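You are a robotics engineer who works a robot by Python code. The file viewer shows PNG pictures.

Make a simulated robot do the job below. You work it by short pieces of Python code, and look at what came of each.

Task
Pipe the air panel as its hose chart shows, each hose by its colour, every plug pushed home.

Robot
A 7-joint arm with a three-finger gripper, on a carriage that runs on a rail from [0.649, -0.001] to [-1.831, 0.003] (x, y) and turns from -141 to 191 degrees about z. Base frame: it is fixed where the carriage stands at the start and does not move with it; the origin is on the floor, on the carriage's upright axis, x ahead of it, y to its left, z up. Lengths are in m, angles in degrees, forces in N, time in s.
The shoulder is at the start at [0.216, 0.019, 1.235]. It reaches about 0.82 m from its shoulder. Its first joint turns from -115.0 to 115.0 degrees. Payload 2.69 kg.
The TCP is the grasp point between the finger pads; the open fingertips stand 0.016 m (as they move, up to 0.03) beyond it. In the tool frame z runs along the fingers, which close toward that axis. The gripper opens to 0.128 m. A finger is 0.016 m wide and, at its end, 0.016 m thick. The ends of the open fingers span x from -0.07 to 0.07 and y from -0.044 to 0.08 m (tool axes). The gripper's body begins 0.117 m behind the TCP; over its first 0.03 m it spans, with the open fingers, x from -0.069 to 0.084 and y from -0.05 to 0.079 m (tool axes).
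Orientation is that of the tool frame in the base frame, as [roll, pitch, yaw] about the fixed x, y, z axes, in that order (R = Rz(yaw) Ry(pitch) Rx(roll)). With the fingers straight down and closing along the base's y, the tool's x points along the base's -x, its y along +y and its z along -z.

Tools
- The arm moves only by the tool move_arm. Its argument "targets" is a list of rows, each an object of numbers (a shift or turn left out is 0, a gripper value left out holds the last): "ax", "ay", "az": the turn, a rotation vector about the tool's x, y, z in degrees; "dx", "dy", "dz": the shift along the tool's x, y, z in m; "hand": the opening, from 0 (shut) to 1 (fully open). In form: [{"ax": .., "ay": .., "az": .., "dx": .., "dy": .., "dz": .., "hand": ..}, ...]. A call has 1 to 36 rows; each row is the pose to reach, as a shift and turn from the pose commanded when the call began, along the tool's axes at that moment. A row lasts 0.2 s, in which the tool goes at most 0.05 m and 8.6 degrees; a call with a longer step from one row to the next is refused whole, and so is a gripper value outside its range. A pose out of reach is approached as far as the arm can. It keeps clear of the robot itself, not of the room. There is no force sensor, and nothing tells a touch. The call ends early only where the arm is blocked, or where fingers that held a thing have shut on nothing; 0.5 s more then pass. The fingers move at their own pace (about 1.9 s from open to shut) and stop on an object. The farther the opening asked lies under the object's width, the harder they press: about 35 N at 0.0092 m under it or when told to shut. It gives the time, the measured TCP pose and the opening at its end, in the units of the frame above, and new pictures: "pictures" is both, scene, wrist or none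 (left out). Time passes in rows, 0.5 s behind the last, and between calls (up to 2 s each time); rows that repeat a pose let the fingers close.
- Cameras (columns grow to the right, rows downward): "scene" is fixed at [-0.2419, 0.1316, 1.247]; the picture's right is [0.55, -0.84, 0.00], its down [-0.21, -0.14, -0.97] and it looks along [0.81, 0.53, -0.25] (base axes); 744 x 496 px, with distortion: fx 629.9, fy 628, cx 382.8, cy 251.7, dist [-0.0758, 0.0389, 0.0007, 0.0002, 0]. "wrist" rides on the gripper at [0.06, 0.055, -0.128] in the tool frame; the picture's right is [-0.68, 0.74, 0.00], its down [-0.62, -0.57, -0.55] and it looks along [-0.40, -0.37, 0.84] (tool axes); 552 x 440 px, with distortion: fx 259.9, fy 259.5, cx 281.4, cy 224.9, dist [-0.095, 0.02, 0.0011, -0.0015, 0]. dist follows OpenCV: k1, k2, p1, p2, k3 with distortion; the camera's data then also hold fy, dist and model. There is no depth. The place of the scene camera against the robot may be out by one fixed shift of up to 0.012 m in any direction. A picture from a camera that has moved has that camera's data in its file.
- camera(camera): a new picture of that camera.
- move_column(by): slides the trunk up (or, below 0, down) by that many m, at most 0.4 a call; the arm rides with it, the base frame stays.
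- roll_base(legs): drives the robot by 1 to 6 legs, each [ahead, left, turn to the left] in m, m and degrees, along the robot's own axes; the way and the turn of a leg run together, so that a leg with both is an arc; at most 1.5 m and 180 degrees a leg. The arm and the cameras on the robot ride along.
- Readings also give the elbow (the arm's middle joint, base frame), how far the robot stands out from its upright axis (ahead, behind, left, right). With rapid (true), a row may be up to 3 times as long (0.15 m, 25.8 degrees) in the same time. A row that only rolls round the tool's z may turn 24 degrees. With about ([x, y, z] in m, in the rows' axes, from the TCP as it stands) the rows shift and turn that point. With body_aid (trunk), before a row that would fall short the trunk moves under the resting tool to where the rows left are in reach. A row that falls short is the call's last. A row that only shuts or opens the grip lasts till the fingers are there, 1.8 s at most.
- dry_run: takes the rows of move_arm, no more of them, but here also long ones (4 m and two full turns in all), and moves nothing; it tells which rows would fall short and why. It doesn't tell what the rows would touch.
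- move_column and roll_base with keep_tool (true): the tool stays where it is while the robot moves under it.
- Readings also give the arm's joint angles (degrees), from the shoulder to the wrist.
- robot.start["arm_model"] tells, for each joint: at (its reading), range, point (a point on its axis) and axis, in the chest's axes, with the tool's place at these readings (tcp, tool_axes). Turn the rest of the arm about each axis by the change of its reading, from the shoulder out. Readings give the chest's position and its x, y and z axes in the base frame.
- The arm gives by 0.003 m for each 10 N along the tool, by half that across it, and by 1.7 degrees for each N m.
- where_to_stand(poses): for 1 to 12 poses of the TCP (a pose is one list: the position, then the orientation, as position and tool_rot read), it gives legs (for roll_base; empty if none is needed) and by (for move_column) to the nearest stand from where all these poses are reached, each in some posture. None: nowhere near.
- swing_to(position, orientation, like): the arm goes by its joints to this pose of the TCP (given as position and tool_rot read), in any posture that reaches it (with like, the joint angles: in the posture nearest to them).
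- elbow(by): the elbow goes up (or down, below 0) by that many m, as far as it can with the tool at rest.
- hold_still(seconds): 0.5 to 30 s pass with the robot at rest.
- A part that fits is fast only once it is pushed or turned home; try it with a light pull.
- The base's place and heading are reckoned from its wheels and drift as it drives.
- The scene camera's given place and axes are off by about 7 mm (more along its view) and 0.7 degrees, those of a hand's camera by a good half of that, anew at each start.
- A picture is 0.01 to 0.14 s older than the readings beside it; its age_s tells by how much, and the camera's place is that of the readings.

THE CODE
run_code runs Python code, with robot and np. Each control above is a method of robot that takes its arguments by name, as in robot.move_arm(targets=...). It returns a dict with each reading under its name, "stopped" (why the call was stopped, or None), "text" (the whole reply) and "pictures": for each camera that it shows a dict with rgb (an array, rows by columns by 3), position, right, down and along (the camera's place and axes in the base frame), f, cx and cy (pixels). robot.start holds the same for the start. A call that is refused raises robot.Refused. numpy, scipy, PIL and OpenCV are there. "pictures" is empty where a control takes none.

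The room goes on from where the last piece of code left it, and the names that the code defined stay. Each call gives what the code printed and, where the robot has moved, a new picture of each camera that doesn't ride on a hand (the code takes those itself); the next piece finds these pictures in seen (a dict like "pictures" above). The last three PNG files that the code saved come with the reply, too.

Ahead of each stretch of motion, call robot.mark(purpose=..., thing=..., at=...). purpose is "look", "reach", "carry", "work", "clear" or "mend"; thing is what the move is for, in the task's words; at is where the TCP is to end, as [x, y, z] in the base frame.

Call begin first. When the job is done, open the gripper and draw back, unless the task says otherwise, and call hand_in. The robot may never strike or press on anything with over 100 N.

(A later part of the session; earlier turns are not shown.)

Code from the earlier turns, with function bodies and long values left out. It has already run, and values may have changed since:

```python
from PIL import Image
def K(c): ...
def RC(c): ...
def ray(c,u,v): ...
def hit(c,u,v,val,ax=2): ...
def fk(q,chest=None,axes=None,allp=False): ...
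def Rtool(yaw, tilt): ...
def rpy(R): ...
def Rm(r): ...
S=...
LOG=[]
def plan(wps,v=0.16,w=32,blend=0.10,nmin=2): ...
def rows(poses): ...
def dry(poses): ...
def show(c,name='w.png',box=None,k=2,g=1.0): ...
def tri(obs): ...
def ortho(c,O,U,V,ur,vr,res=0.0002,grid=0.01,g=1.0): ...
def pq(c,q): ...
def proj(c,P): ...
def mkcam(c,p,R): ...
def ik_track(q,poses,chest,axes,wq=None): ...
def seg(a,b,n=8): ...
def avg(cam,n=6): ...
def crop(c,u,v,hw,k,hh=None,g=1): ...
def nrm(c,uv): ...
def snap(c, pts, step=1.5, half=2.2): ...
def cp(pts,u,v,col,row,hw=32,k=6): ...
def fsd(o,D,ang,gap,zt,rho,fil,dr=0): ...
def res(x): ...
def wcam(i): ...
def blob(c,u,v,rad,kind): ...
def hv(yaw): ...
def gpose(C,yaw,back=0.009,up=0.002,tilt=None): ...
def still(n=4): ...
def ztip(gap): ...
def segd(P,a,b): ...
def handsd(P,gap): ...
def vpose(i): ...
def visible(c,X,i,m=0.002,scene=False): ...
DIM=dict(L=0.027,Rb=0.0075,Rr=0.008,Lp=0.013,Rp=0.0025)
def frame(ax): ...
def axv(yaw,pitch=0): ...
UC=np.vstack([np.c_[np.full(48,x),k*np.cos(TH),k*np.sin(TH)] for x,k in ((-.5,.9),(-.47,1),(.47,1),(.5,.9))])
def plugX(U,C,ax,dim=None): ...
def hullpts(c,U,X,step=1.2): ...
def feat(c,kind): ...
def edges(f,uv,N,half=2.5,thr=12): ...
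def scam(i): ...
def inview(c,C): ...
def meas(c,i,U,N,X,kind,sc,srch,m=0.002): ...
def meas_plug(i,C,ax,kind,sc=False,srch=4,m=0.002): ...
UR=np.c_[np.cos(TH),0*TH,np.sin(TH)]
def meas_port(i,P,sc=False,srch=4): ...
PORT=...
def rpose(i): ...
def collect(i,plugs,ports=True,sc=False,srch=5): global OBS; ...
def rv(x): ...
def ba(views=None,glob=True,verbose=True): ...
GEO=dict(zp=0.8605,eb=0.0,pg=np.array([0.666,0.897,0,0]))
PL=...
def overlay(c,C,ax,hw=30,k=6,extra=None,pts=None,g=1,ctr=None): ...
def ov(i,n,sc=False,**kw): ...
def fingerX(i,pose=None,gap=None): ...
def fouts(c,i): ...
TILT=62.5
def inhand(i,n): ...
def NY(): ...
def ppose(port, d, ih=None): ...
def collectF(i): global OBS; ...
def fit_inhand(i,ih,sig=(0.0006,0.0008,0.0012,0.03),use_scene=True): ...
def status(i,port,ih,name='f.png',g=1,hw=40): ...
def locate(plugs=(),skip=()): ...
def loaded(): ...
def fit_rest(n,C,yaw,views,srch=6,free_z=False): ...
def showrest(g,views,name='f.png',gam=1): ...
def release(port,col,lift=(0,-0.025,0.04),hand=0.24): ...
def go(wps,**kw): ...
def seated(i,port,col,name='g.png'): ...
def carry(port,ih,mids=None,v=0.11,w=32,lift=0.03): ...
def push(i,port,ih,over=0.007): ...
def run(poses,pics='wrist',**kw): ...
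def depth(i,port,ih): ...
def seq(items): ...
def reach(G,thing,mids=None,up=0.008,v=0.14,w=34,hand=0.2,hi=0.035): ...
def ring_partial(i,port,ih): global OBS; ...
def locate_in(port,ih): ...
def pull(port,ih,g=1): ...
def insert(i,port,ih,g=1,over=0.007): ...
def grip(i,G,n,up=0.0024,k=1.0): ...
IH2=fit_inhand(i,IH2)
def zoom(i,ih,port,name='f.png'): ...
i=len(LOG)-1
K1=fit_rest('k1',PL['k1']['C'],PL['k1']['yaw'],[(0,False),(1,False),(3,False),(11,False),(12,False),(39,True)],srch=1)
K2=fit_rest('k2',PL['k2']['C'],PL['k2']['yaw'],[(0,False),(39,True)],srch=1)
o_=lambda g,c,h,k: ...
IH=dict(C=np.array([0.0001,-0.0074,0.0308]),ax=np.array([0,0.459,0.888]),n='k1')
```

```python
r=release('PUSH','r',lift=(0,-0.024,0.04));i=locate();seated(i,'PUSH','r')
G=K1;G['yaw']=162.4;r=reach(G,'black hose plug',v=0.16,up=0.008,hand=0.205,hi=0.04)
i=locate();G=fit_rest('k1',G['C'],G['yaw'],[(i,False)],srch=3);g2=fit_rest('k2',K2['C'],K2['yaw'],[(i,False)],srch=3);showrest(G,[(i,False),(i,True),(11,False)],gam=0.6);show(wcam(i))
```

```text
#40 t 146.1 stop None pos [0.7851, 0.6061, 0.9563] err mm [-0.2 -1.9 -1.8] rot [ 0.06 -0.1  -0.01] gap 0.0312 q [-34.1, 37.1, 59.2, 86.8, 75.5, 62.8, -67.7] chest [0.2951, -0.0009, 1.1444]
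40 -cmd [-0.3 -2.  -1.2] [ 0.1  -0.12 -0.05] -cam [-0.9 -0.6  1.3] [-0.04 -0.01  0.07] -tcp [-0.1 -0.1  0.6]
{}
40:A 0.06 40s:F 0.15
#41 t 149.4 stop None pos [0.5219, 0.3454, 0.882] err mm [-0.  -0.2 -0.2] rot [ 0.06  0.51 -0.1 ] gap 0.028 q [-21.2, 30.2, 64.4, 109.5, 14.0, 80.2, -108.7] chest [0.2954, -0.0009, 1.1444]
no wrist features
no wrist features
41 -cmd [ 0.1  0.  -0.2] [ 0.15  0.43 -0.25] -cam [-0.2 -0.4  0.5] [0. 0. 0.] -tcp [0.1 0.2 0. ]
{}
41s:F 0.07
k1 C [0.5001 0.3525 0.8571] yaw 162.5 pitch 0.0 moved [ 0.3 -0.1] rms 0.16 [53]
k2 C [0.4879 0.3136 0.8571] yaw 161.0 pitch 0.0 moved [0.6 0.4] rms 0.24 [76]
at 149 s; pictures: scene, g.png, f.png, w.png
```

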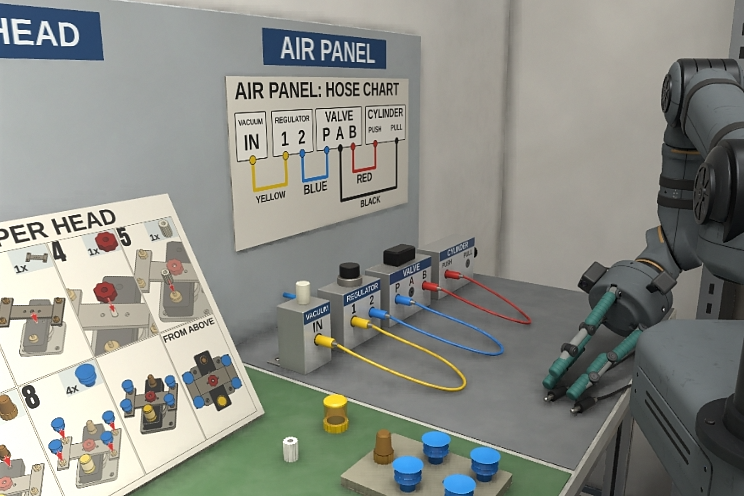

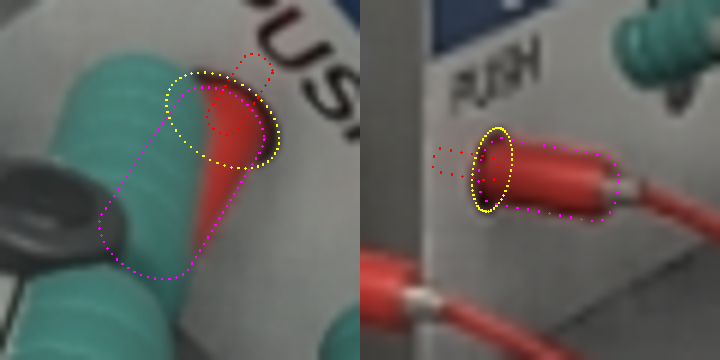

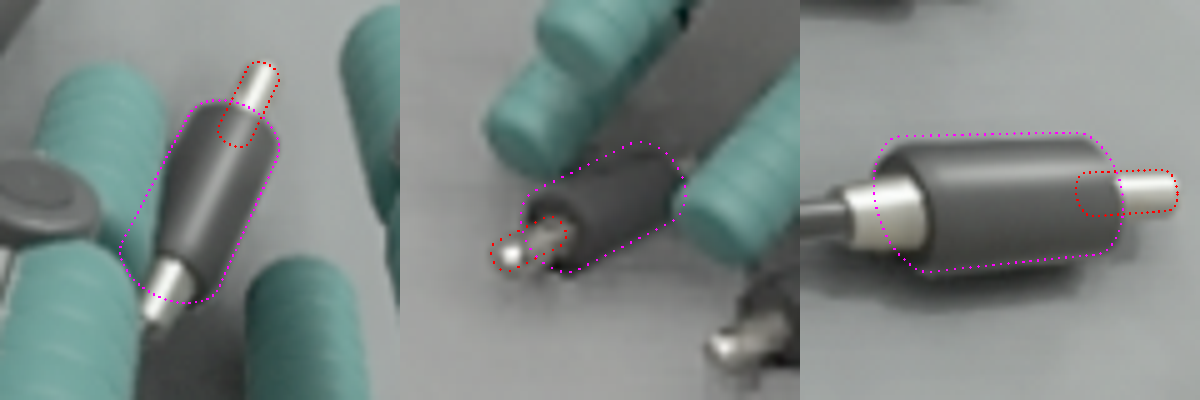

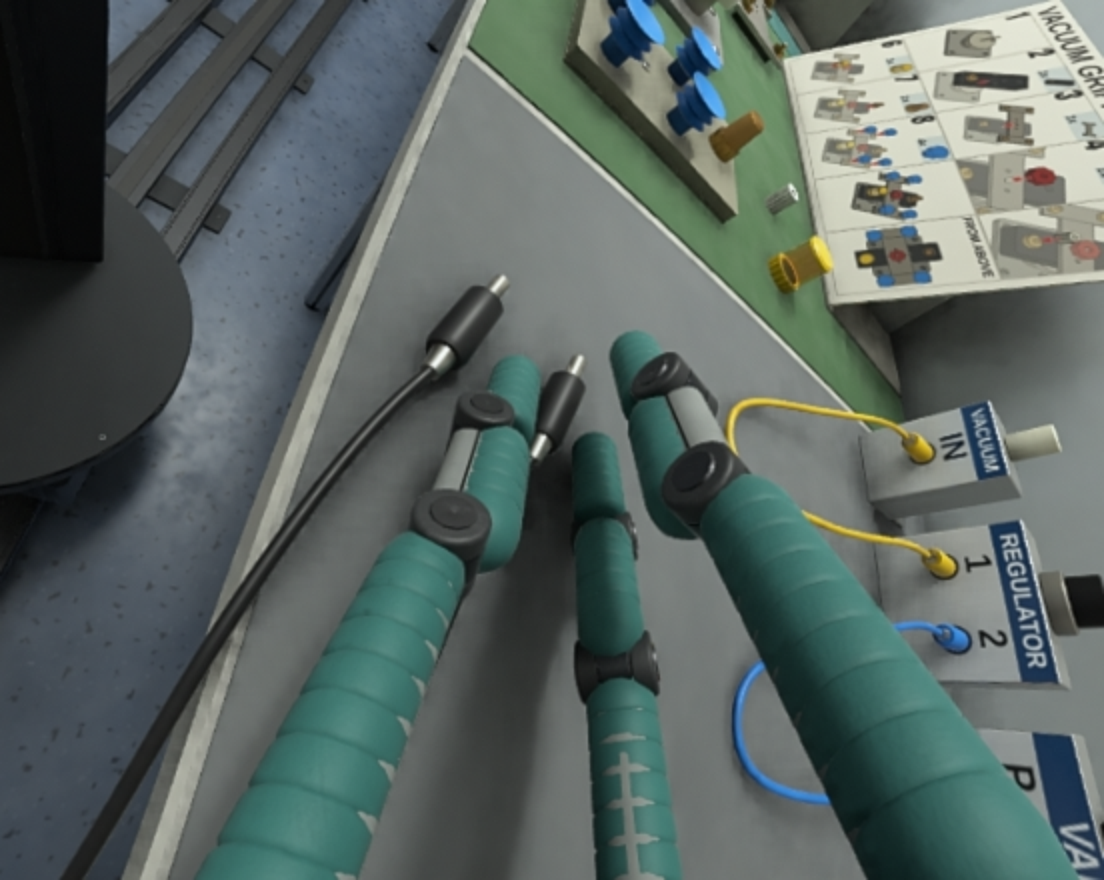

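```python
K2=g2
IH,IH2=grip(i,G,'k1',up=0.002)
assert 0.012<S['last']['finger_gap']<0.02
j=len(LOG)-1;p,R=vpose(j)
Image.fromarray(np.hstack([overlay(c,p+R@IH2['C'],R@IH2['ax'],hw=h,k=k,g=0.6) for c,h,k in ((wcam(j),35,6),(scam(j),21,10))])).save('g.png')
def via(C,yaw): R=Rtool(yaw,TILT);return (np.array(C)-R@IH['C'],R)
r=carry('PULL',IH2,mids=[via([0.56,0.45,0.912],138),via([0.73,0.55,0.918],108)],v=0.12)
i=locate();IH3=fit_inhand(i,IH2);status(i,'PULL',IH3,g=0.6);show(wcam(i))
```

```text
off [-0.   0.2 -0. ] step [ 0.3 -0.2 -5.9]
#42 t 150.2 stop None pos [0.5228, 0.3456, 0.8773] err mm [0.6 0.2 1.1] rot [ 0.06  0.51 -0.34] gap 0.0163 q [-21.0, 30.0, 65.4, 108.7, 14.1, 80.2, -108.8] chest [0.2961, -0.0011, 1.1437]
no wrist features
no wrist features
42 -cmd [0.4 0.3 0.9] [ 0.11  0.55 -0.41] -cam [-0.5 -0.5 -1.2] [0. 0. 0.] -tcp [-0.2  0.1 -0.2]
{}
42s:F 0.16
{'C': array([ 0.0004, -0.0072,  0.0301]), 'ax': array([0.0072, 0.453 , 0.8915]), 'n': 'k1'} gap 0.0163
inhand shift(ax,left,up) [ 0.23  0.03 -0.31] yaw,pitch [-0.3 -0.8] [34, 24] rms 0.57
#43 t 156.8 stop None pos [0.876, 0.6078, 0.9126] err mm [ 0.5 -0.9 -3. ] rot [ 0.11  0.3  -0.09] gap 0.0161 q [-20.2, 24.1, 75.8, 60.9, 72.2, 63.0, -57.0] chest [0.2974, -0.001, 1.1444]
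43 -cmd [-0.1 -1.2 -1.9] [ 0.1   0.25 -0.47] -cam [-0.9  0.1  0.5] [-0.04  0.    0.01] -tcp [-0.6 -0.3  1.1]
{}
43:PULL 0.27 43s:F 0.08
inhand shift(ax,left,up) [ 0.27  0.05 -0.32] yaw,pitch [-0.5 -0.2] [35, 15] rms 0.38
front-port [ -0.2 -22.9  -1.6] tip-port [ 0.  -9.9 -1.7] ax [ 0.019  1.    -0.002] finger1 to face 26.5
at 158 s; pictures: scene, g.png, f.png, w.png
```

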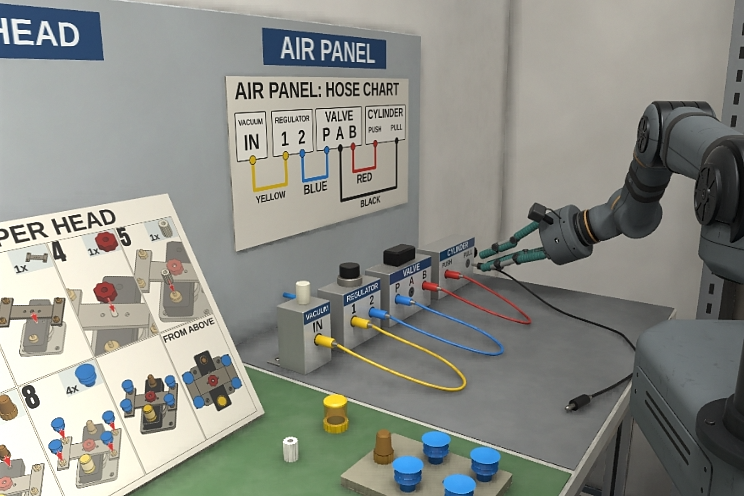

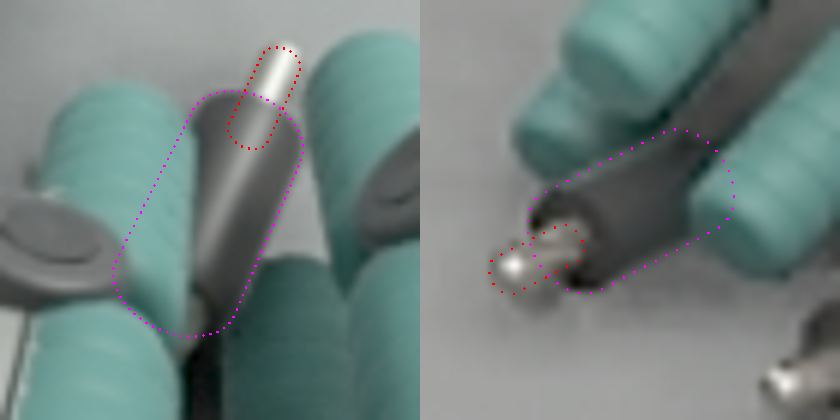

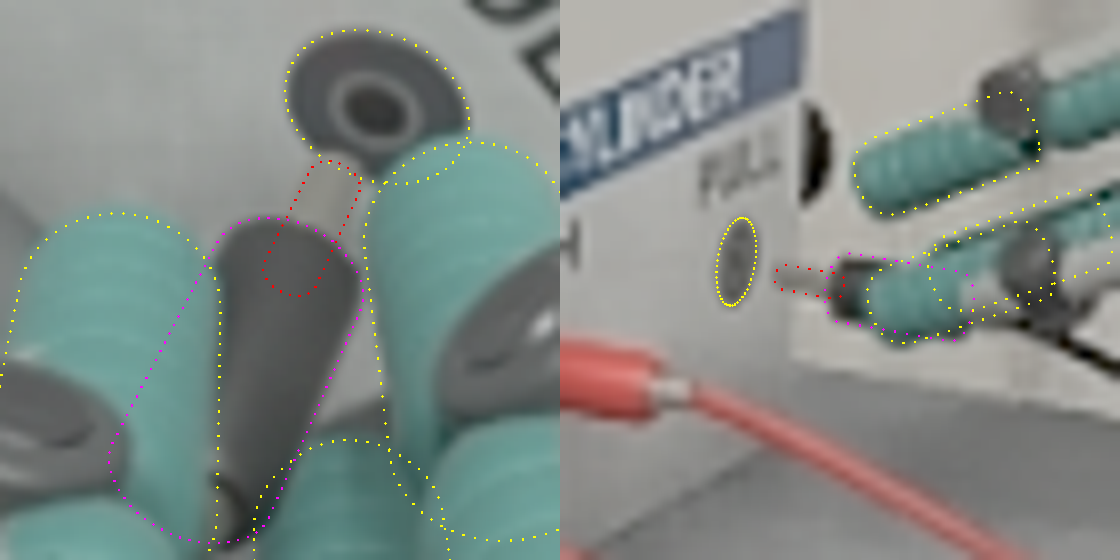

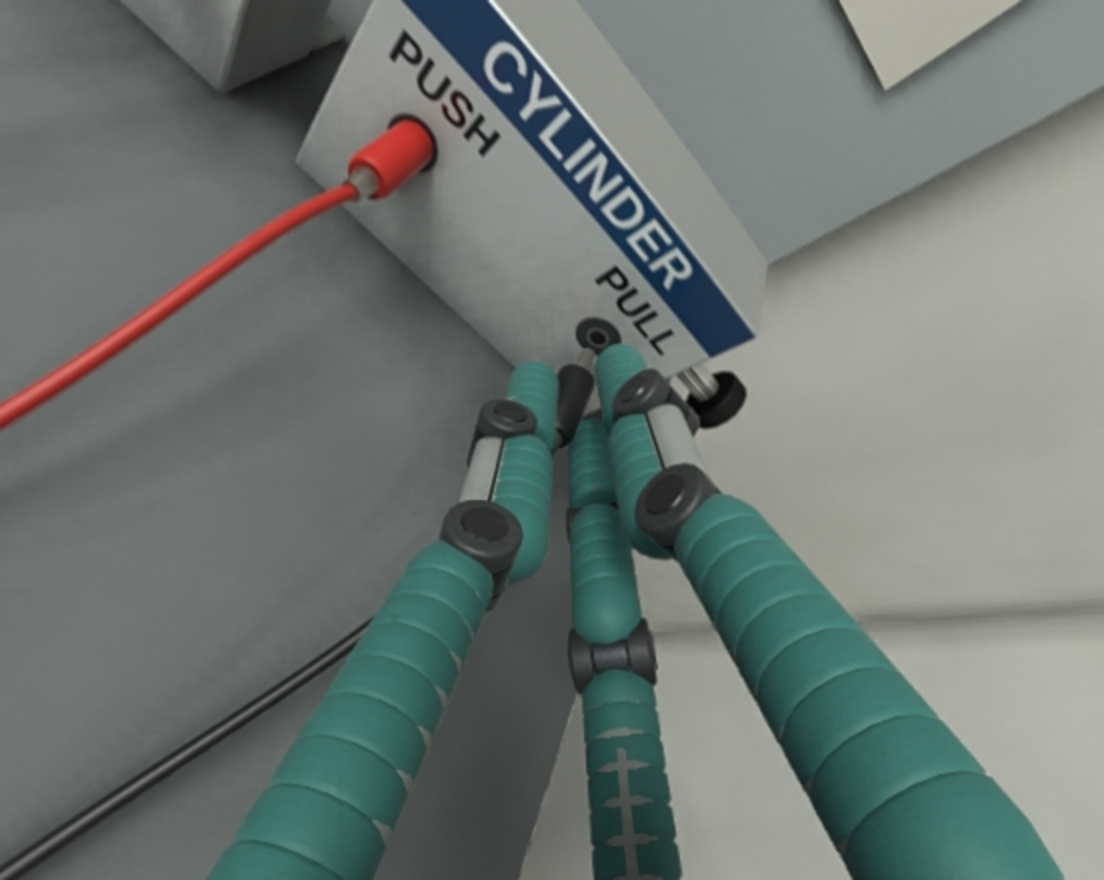

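```python
IH=IH3;AIM=np.array([-0.0004,0,0.0001]);print(insert(i,'PULL',IH,g=0.55,over=0.008));i=len(LOG)-1
cs=scam(i);C=hit(cs,578,402,GEO['zp']);G=fit_rest('k2',C,170,[(i,True),(i-1,True)],srch=5)
Image.fromarray(np.hstack([overlay(cs,G['C'],axv(G['yaw']),hw=25,k=10,g=0.6),ortho(cs,[0,0,0.854],[1,0,0],[0,1,0],(0.42,0.92),(0.25,0.55),0.0006,0.05)[:500]])).save('h.png')
```

```text
#44 t 160.5 stop None pos [0.8766, 0.6326, 0.9146] err mm [ 1.4 -7.  -2.7] rot [-0.49  0.5   0.01] gap 0.0161 q [-18.7, 19.3, 78.1, 53.9, 70.8, 60.3, -49.5] chest [0.2955, -0.0023, 1.1438]
44 -cmd [ 1.1 -7.8 -2.1] [-0.37  0.48 -0.17] -cam [0.3 0.7 0.2] [0.   0.   0.01] -tcp [-0.3 -0.9  0.7]
{}
44s:F 0.10 44:PULL 0.10
front-port [ 0.4  1.2 -0.3] tip-port [ 0.6 14.2 -0.5] ax [ 0.013  1.    -0.01 ] finger1 to face 2.2
#45 t 162.7 stop None pos [0.8763, 0.6324, 0.9141] err mm [ 1.1  2.8 -3.2] rot [ 0.21  0.2  -0.3 ] gap 0.0161 q [-19.6, 20.8, 77.6, 55.6, 72.4, 60.8, -52.1] chest [0.2963, -0.0001, 1.1452]
45 -cmd [ 0.8  1.8 -2.4] [ 0.3   0.17 -0.42] -cam [-0.7  1.4  0. ] [0.01 0.01 0.01] -tcp [-0.4 -1.   0.8]
{}
45s:F 0.11 45:PULL 0.05
front-port [ 0.3  1.1 -0.3] tip-port [ 0.6 14.1 -0.3] ax [0.018 1.    0.002] finger1 to face 2.7
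(np.float64(0.0011896781709134835), np.float64(0.0010720272363475706))
k2 C [0.4907 0.3197 0.8571] yaw 167.7 pitch -0.0 moved [ 1.8 -1.7] rms 0.34 [41, 41]
at 164 s; pictures: scene, f.png, g.png, h.png
```

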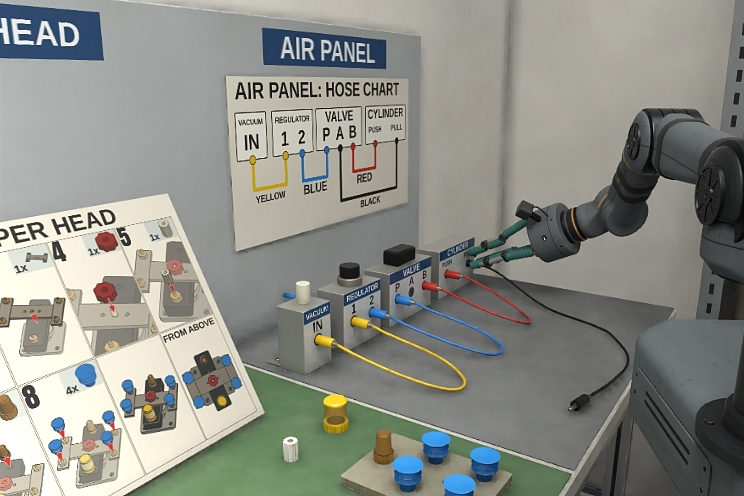

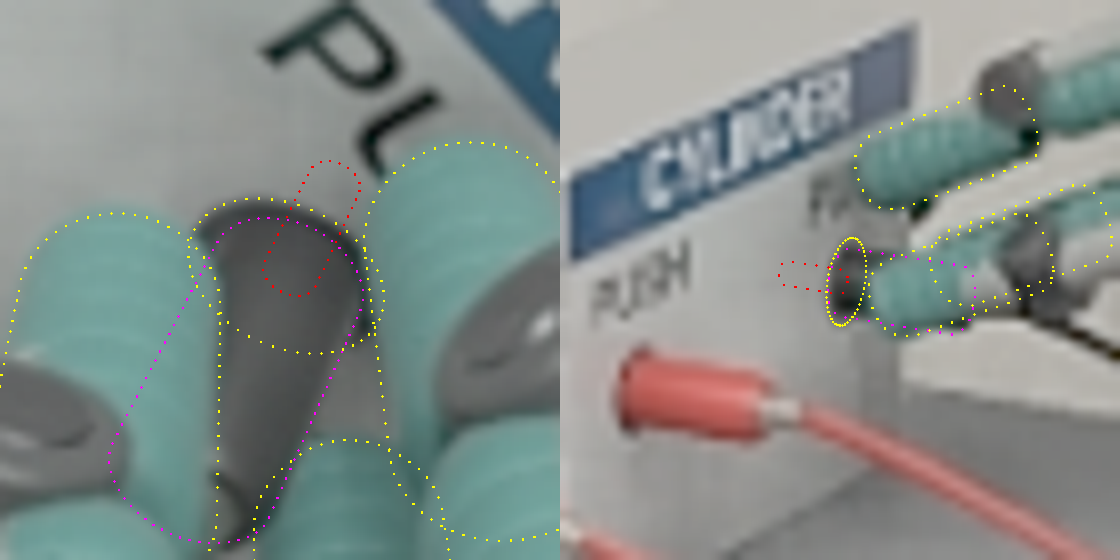

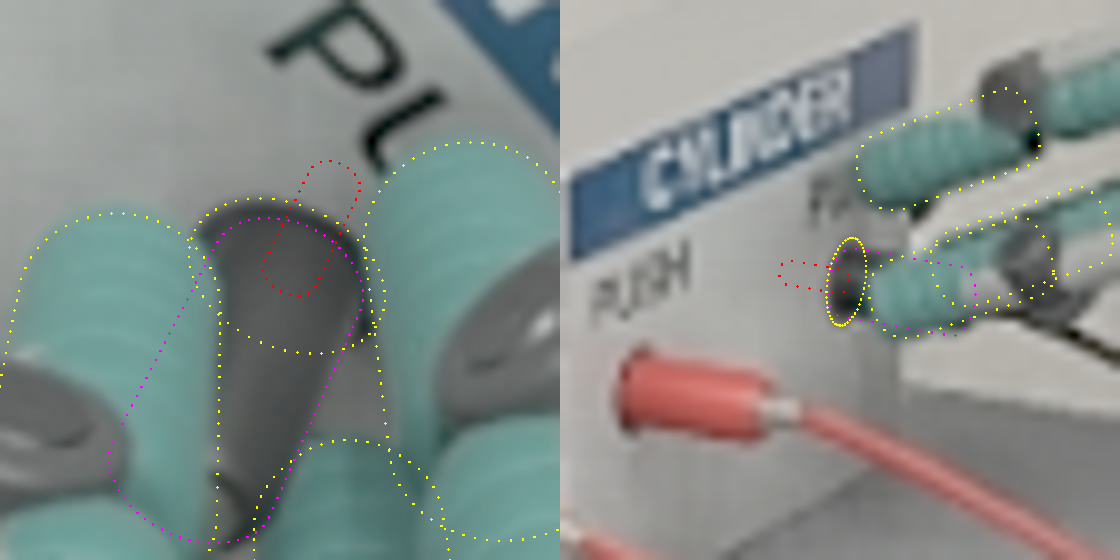

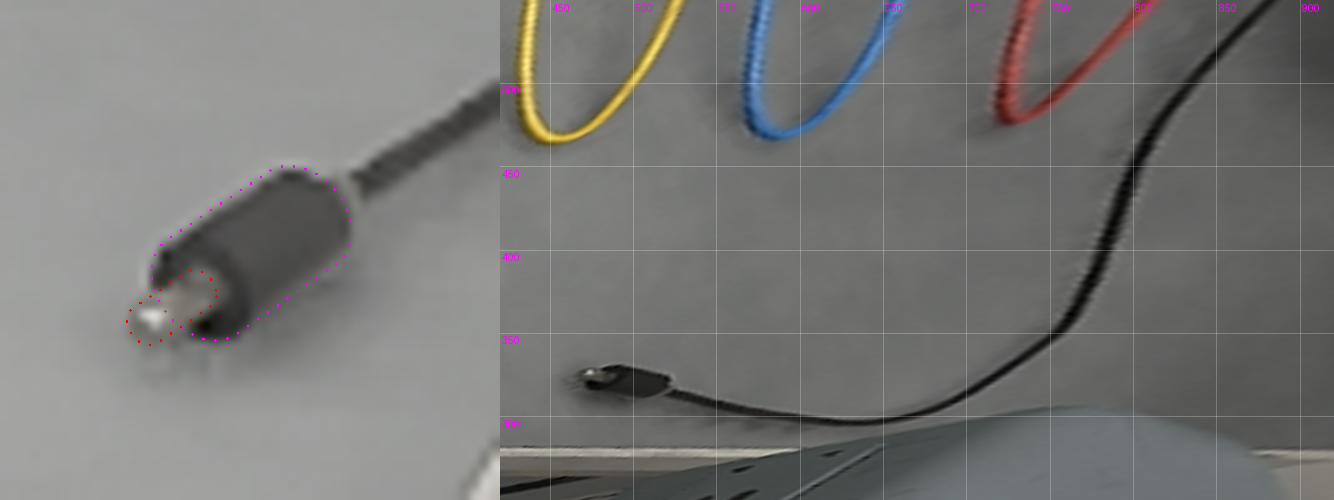

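```python
r=release('PULL','k',lift=(0,-0.024,0.042));i=locate();seated(i,'PULL','k')
G=fit_rest('k2',G['C'],G['yaw'],[(i,True)],srch=3)
r=reach(G,'second black hose plug',v=0.17,up=0.008,hand=0.21,hi=0.04)
i=locate();G=fit_rest('k2',G['C'],G['yaw'],[(i,False)],srch=4);showrest(G,[(i,False),(i,True),(i-1,True)],gam=0.6);show(wcam(i))
```

```text
#46 t 165.6 stop None pos [0.8745, 0.6061, 0.9576] err mm [-0.7 -1.5 -1.7] rot [ 0.21  0.2  -0.4 ] gap 0.031 q [-21.0, 25.2, 68.5, 65.8, 70.2, 63.3, -54.2] chest [0.2959, -0.0006, 1.1452]
no wrist features
no wrist features
46 -cmd [ 0.2 -1.4 -0.6] [ 0.32  0.2  -0.45] -cam [ 0. -0.  1.] [ 0. -0.  0.] -tcp [0.9 0.1 1.1]
{}
46s:F 0.10
k2 C [0.4907 0.3197 0.8571] yaw 167.7 pitch -0.0 moved [ 0. -0.] rms 0.33 [41]
#47 t 169.4 stop None pos [0.5139, 0.3143, 0.881] err mm [ 0.5 -0.5 -1.2] rot [ 0.02  0.1  -0.43] gap 0.0279 q [-14.6, 22.1, 63.7, 113.6, 12.6, 76.7, -109.8] chest [0.2962, -0.0006, 1.1452]
no wrist features
no wrist features
47 -cmd [-0.4 -0.1 -1.4] [ 0.11  0.29 -0.45] -cam [-0.2 -0.1 -1.8] [ 0.01 -0.    0.  ] -tcp [-0.9  0.4 -0.2]
{}
47s:F 0.13
k2 C [0.4904 0.3196 0.8571] yaw 166.9 pitch 0.0 moved [-0.3 -0.1] rms 0.11 [54]
at 169 s; pictures: scene, g.png, f.png, w.png
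```

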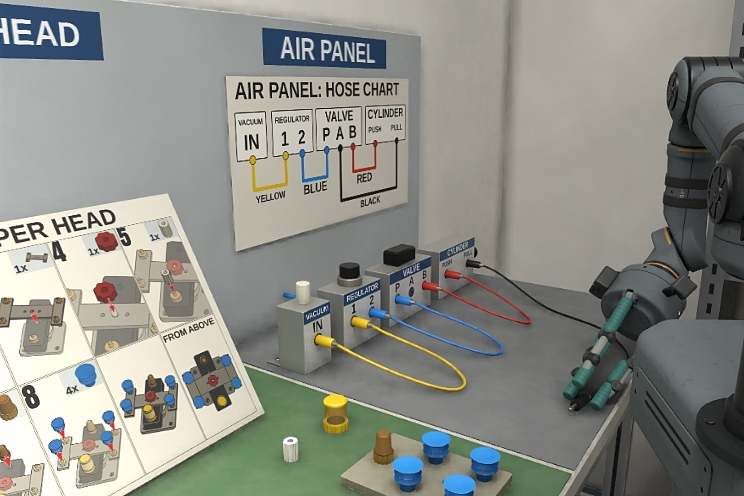

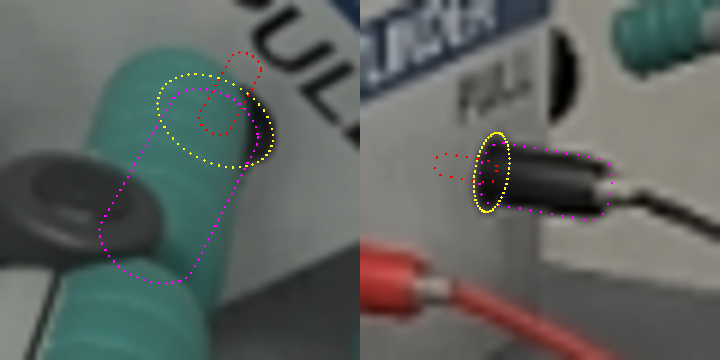

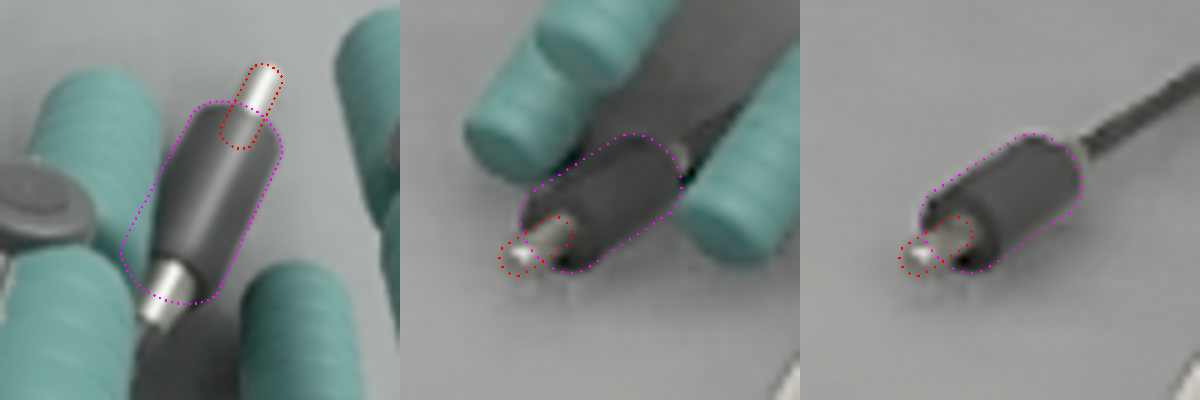

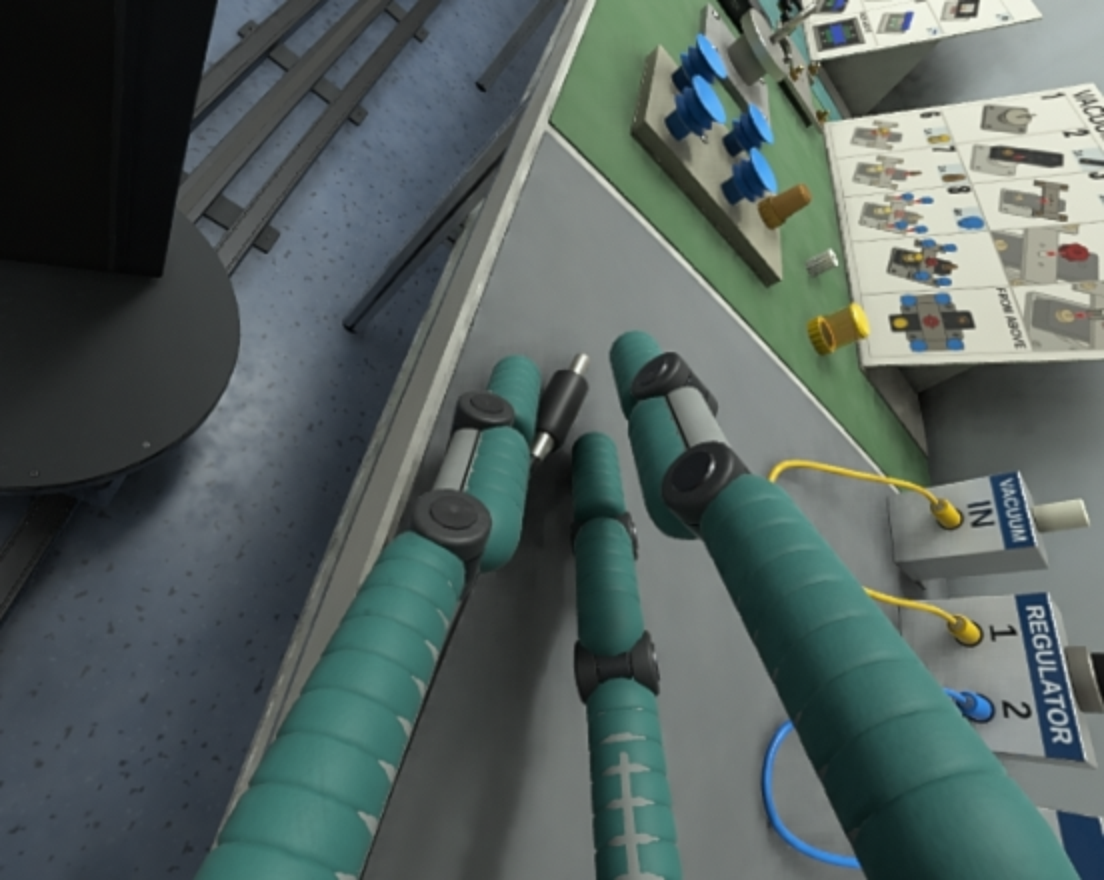

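```python
IH,IH2=grip(i,G,'k2',up=0.002)
assert 0.012<S['last']['finger_gap']<0.02
j=len(LOG)-1;p,R=vpose(j)
Image.fromarray(np.hstack([overlay(c,p+R@IH2['C'],R@IH2['ax'],hw=h,k=k,g=0.6) for c,h,k in ((wcam(j),35,6),(scam(j),21,10))])).save('g.png')
r=carry('A',IH2,mids=[via([0.575,0.445,0.908],132),via([0.648,0.56,0.906],100)],v=0.12)
i=locate();IH3=fit_inhand(i,IH2);status(i,'A',IH3,g=0.6);show(wcam(i))
```

```text
off [-0.5  0.  -1.3] step [ 0.1 -0.4 -4.7]
#48 t 170.1 stop None pos [0.5143, 0.3148, 0.8775] err mm [ 0.8  0.5 -0. ] rot [-0.1   0.44 -0.24] gap 0.0164 q [-14.4, 22.3, 64.5, 113.2, 13.0, 76.4, -110.0] chest [0.2961, -0.0016, 1.1446]
no wrist features
no wrist features
48 -cmd [ 0.4  0.3 -0.1] [-0.    0.23 -0.32] -cam [-0.5 -0.6  0. ] [ 0.02 -0.   -0.  ] -tcp [-0.5 -0.2 -0.1]
{}
48s:F 0.30
{'C': array([ 0.0005, -0.0071,  0.0306]), 'ax': array([0.0056, 0.4582, 0.8888]), 'n': 'k2'} gap 0.0164
inhand shift(ax,left,up) [-0.5   0.21 -0.58] yaw,pitch [-0.  -0.5] [35, 23] rms 0.66
#49 t 175.6 stop None pos [0.6537, 0.6095, 0.9151] err mm [-1.6 -0.1 -1.1] rot [-0.03  0.3  -0.29] gap 0.0158 q [-47.5, 44.1, 57.5, 115.7, 101.2, 70.0, -102.4] chest [0.2963, -0.0015, 1.1444]
49 -cmd [ 0.  -0.3 -1. ] [-0.06  0.31 -0.26] -cam [ 0.3 -0.   0.6] [-0.02 -0.   -0.02] -tcp [ 1.6 -0.3  0.1]
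{}
49:A 0.07 49s:F 0.21
inhand shift(ax,left,up) [-0.02 -0.09  0.15] yaw,pitch [ 0.2 -0.2] [36, 15] rms 0.36
front-port [ -0.4 -22.4  -0.4] tip-port [-0.3 -9.4 -0.4] ax [ 0.002  1.    -0.004] finger1 to face 25.2
at 177 s; pictures: scene, g.png, f.png, w.png
```

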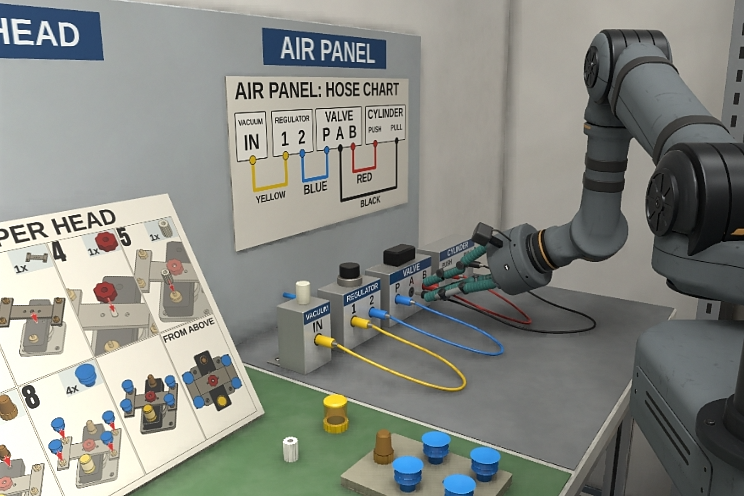

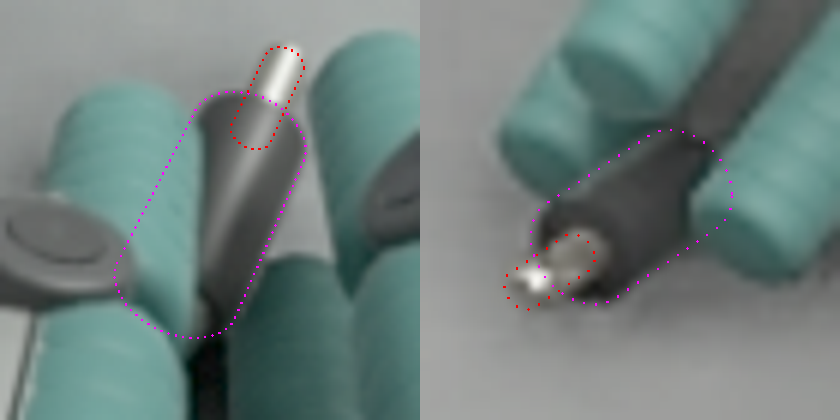

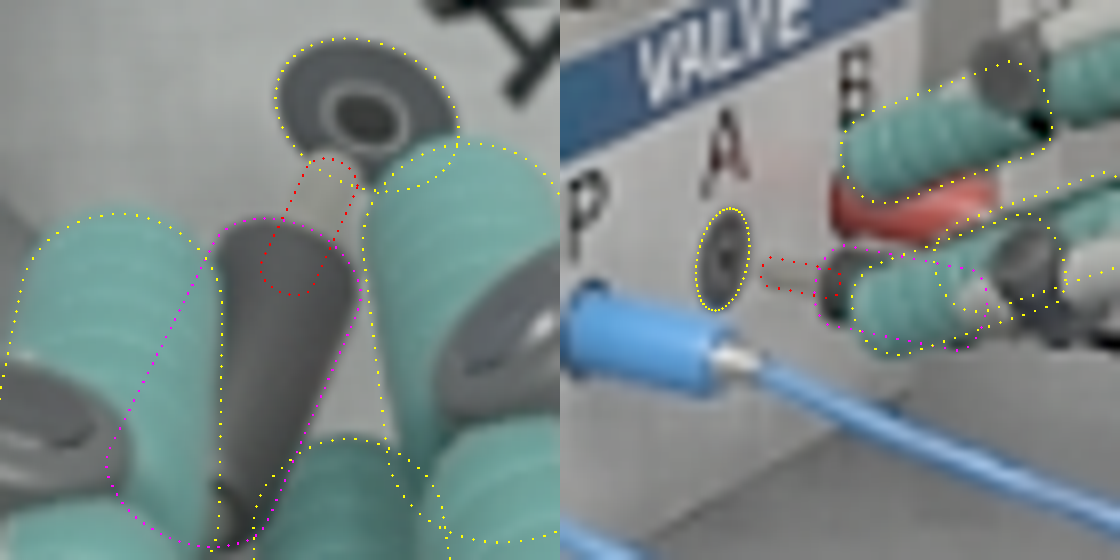

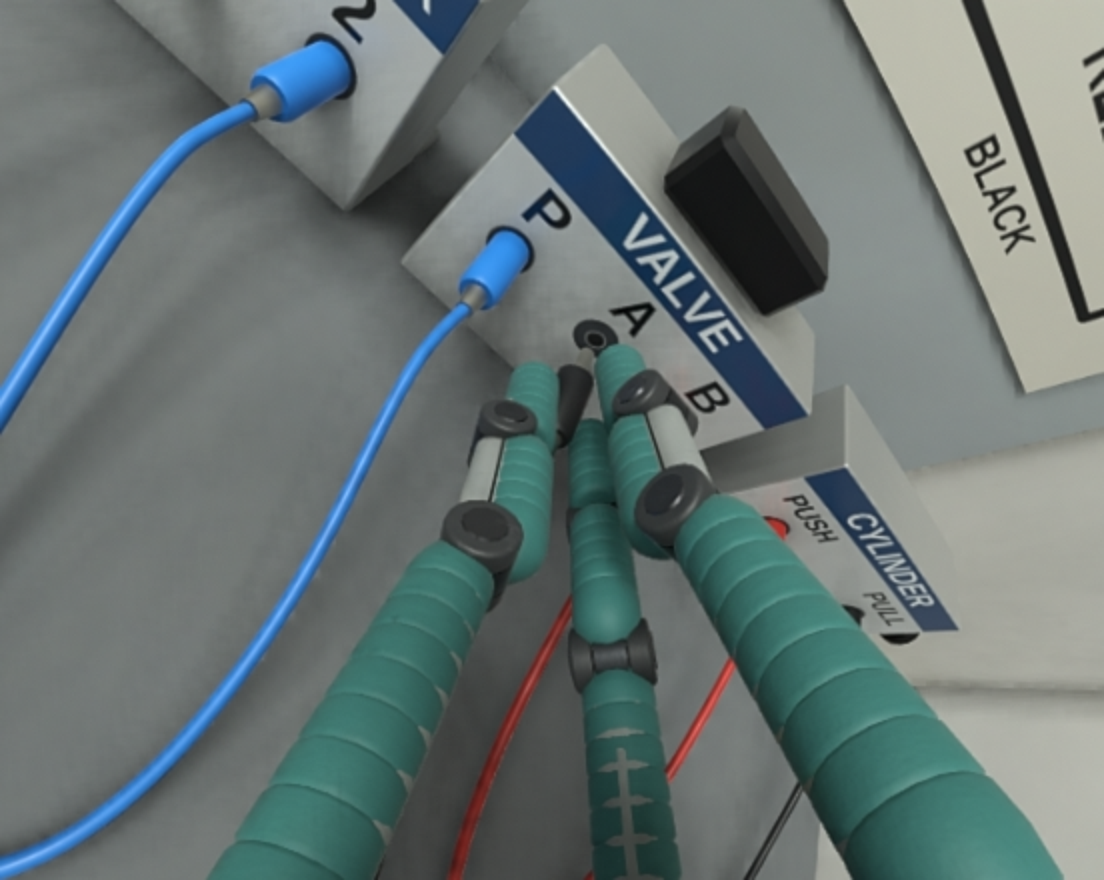

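```python
IH=IH3;AIM=np.array([-0.0002,0,0.0002]);print(insert(i,'A',IH,g=0.55,over=0.008));i=len(LOG)-1
```

```text
#50 t 179.3 stop None pos [0.6554, 0.6334, 0.9157] err mm [-0.1 -6.5 -1.1] rot [-0.63  0.51 -0.18] gap 0.0158 q [-47.7, 40.7, 58.1, 111.1, 103.6, 66.2, -97.2] chest [0.296, -0.0024, 1.1429]
50 -cmd [ 0.9 -7.1 -1.4] [-0.48  0.62 -0.14] -cam [-0.3 -0.2  0.6] [-0.  0. -0.] -tcp [ 0.9 -0.5 -0.3]
{}
50s:F 0.19 50:A 0.09
front-port [ 0.5  1.1 -0.4] tip-port [ 0.5 14.1 -0.6] ax [ 0.     1.    -0.012] finger1 to face 1.5
#51 t 181.4 stop None pos [0.6553, 0.6332, 0.9153] err mm [-0.1  3.3 -1.5] rot [-0.13  0.3  -0.09] gap 0.0158 q [-47.9, 41.4, 58.3, 111.7, 103.3, 67.6, -98.7] chest [0.2975, -0.0001, 1.1446]
51 -cmd [ 0.5  2.4 -1.5] [ 0.05  0.33 -0.23] -cam [-0.5  0.4 -0.8] [-0.  0.  0.] -tcp [ 0.7 -0.9 -0. ]
{}
51s:F 0.18 51:A 0.08
front-port [ 0.3  0.8 -0.2] tip-port [ 0.3 13.8 -0.2] ax [ 0.002  1.    -0.002] finger1 to face 2.1
(np.float64(0.0011174131179198224), np.float64(0.0007686145273022584))
at 183 s; pictures: scene, f.png, g.png
```

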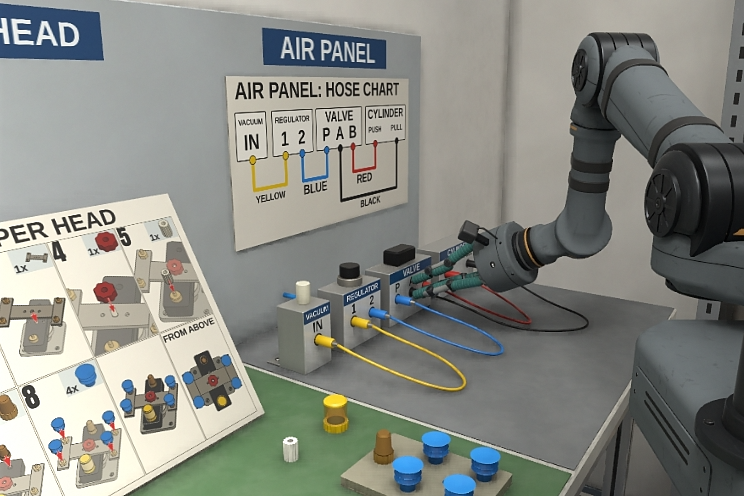

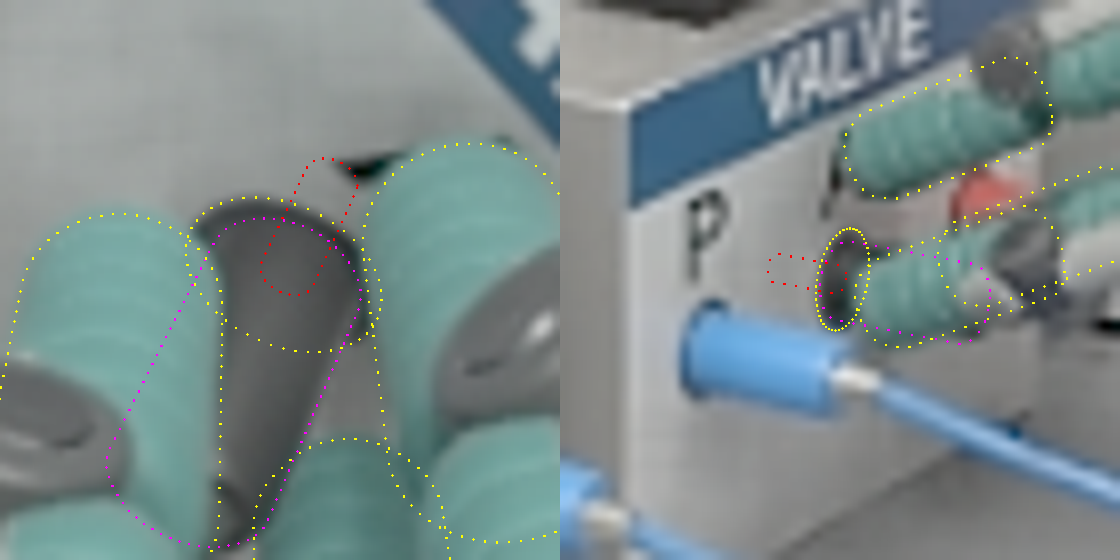

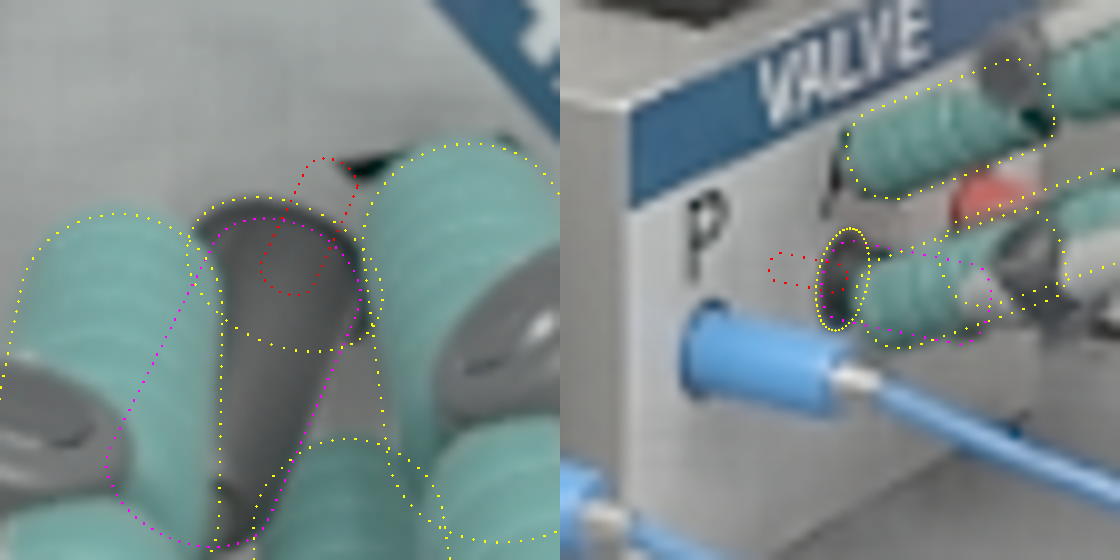

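```python
end=np.array([0.70,0.52,1.05]);robot.mark(purpose='clear',thing='black hose plug in valve A',at=end.tolist())
h=S['home']+0.0004*NY();sv=dict(S);S['p']=h.copy();S['h']=0.22
pl=plan([(h+[0,-0.022,0.045],S['R'],0.22),(end,Rtool(90,48),1.0)],v=0.11)
S.update(sv);pl=[(h,S['R'],0.22)]+pl
t=robot.dry_run(targets=rows(pl))['text'];print(t)
assert t.startswith('every')
r=run(pl);i=locate();still(6);show(wcam(i))
COL=dict(IN='y',R1='y',R2='b',P='b',A='k',B='r',PUSH='r',PULL='k');c=scam(i);tiles=[]
for n,k in COL.items():
    C=PORT[n]-NY()*DIM['L']/2;U,N=hullpts(c,UC,plugX(UC,C,NY()))
    tiles.append(overlay(c,C,NY(),hw=17,k=9,g=0.7,extra=PORT[n]+UR*DIM['Rr']))
Image.fromarray(np.vstack([np.hstack(tiles[:4]),np.hstack(tiles[4:])])).save('f.png')
show(c,'s.png',(215,65,625,410),3)
```

```text
every row is in reach
#52 t 186.1 stop None pos [0.7006, 0.5193, 1.0479] err mm [ 0.6 -0.7 -2.1] rot [ 0.2  0.2 -0. ] gap 0.1275 q [-30.2, 32.1, 22.0, 120.1, 65.3, 49.4, -48.7] chest [0.2975, -0.0006, 1.1446]
no wrist features
no wrist features
52 -cmd [ 0.8 -0.9 -1.1] [ 0.16  0.23 -0.02] -cam [-1.5  1.   0.7] [ 0.   -0.01  0.  ] -tcp [ 0.2 -0.2  1. ]
{}
52s:F 0.06
at 186 s; pictures: scene, w.png, f.png, s.png
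```

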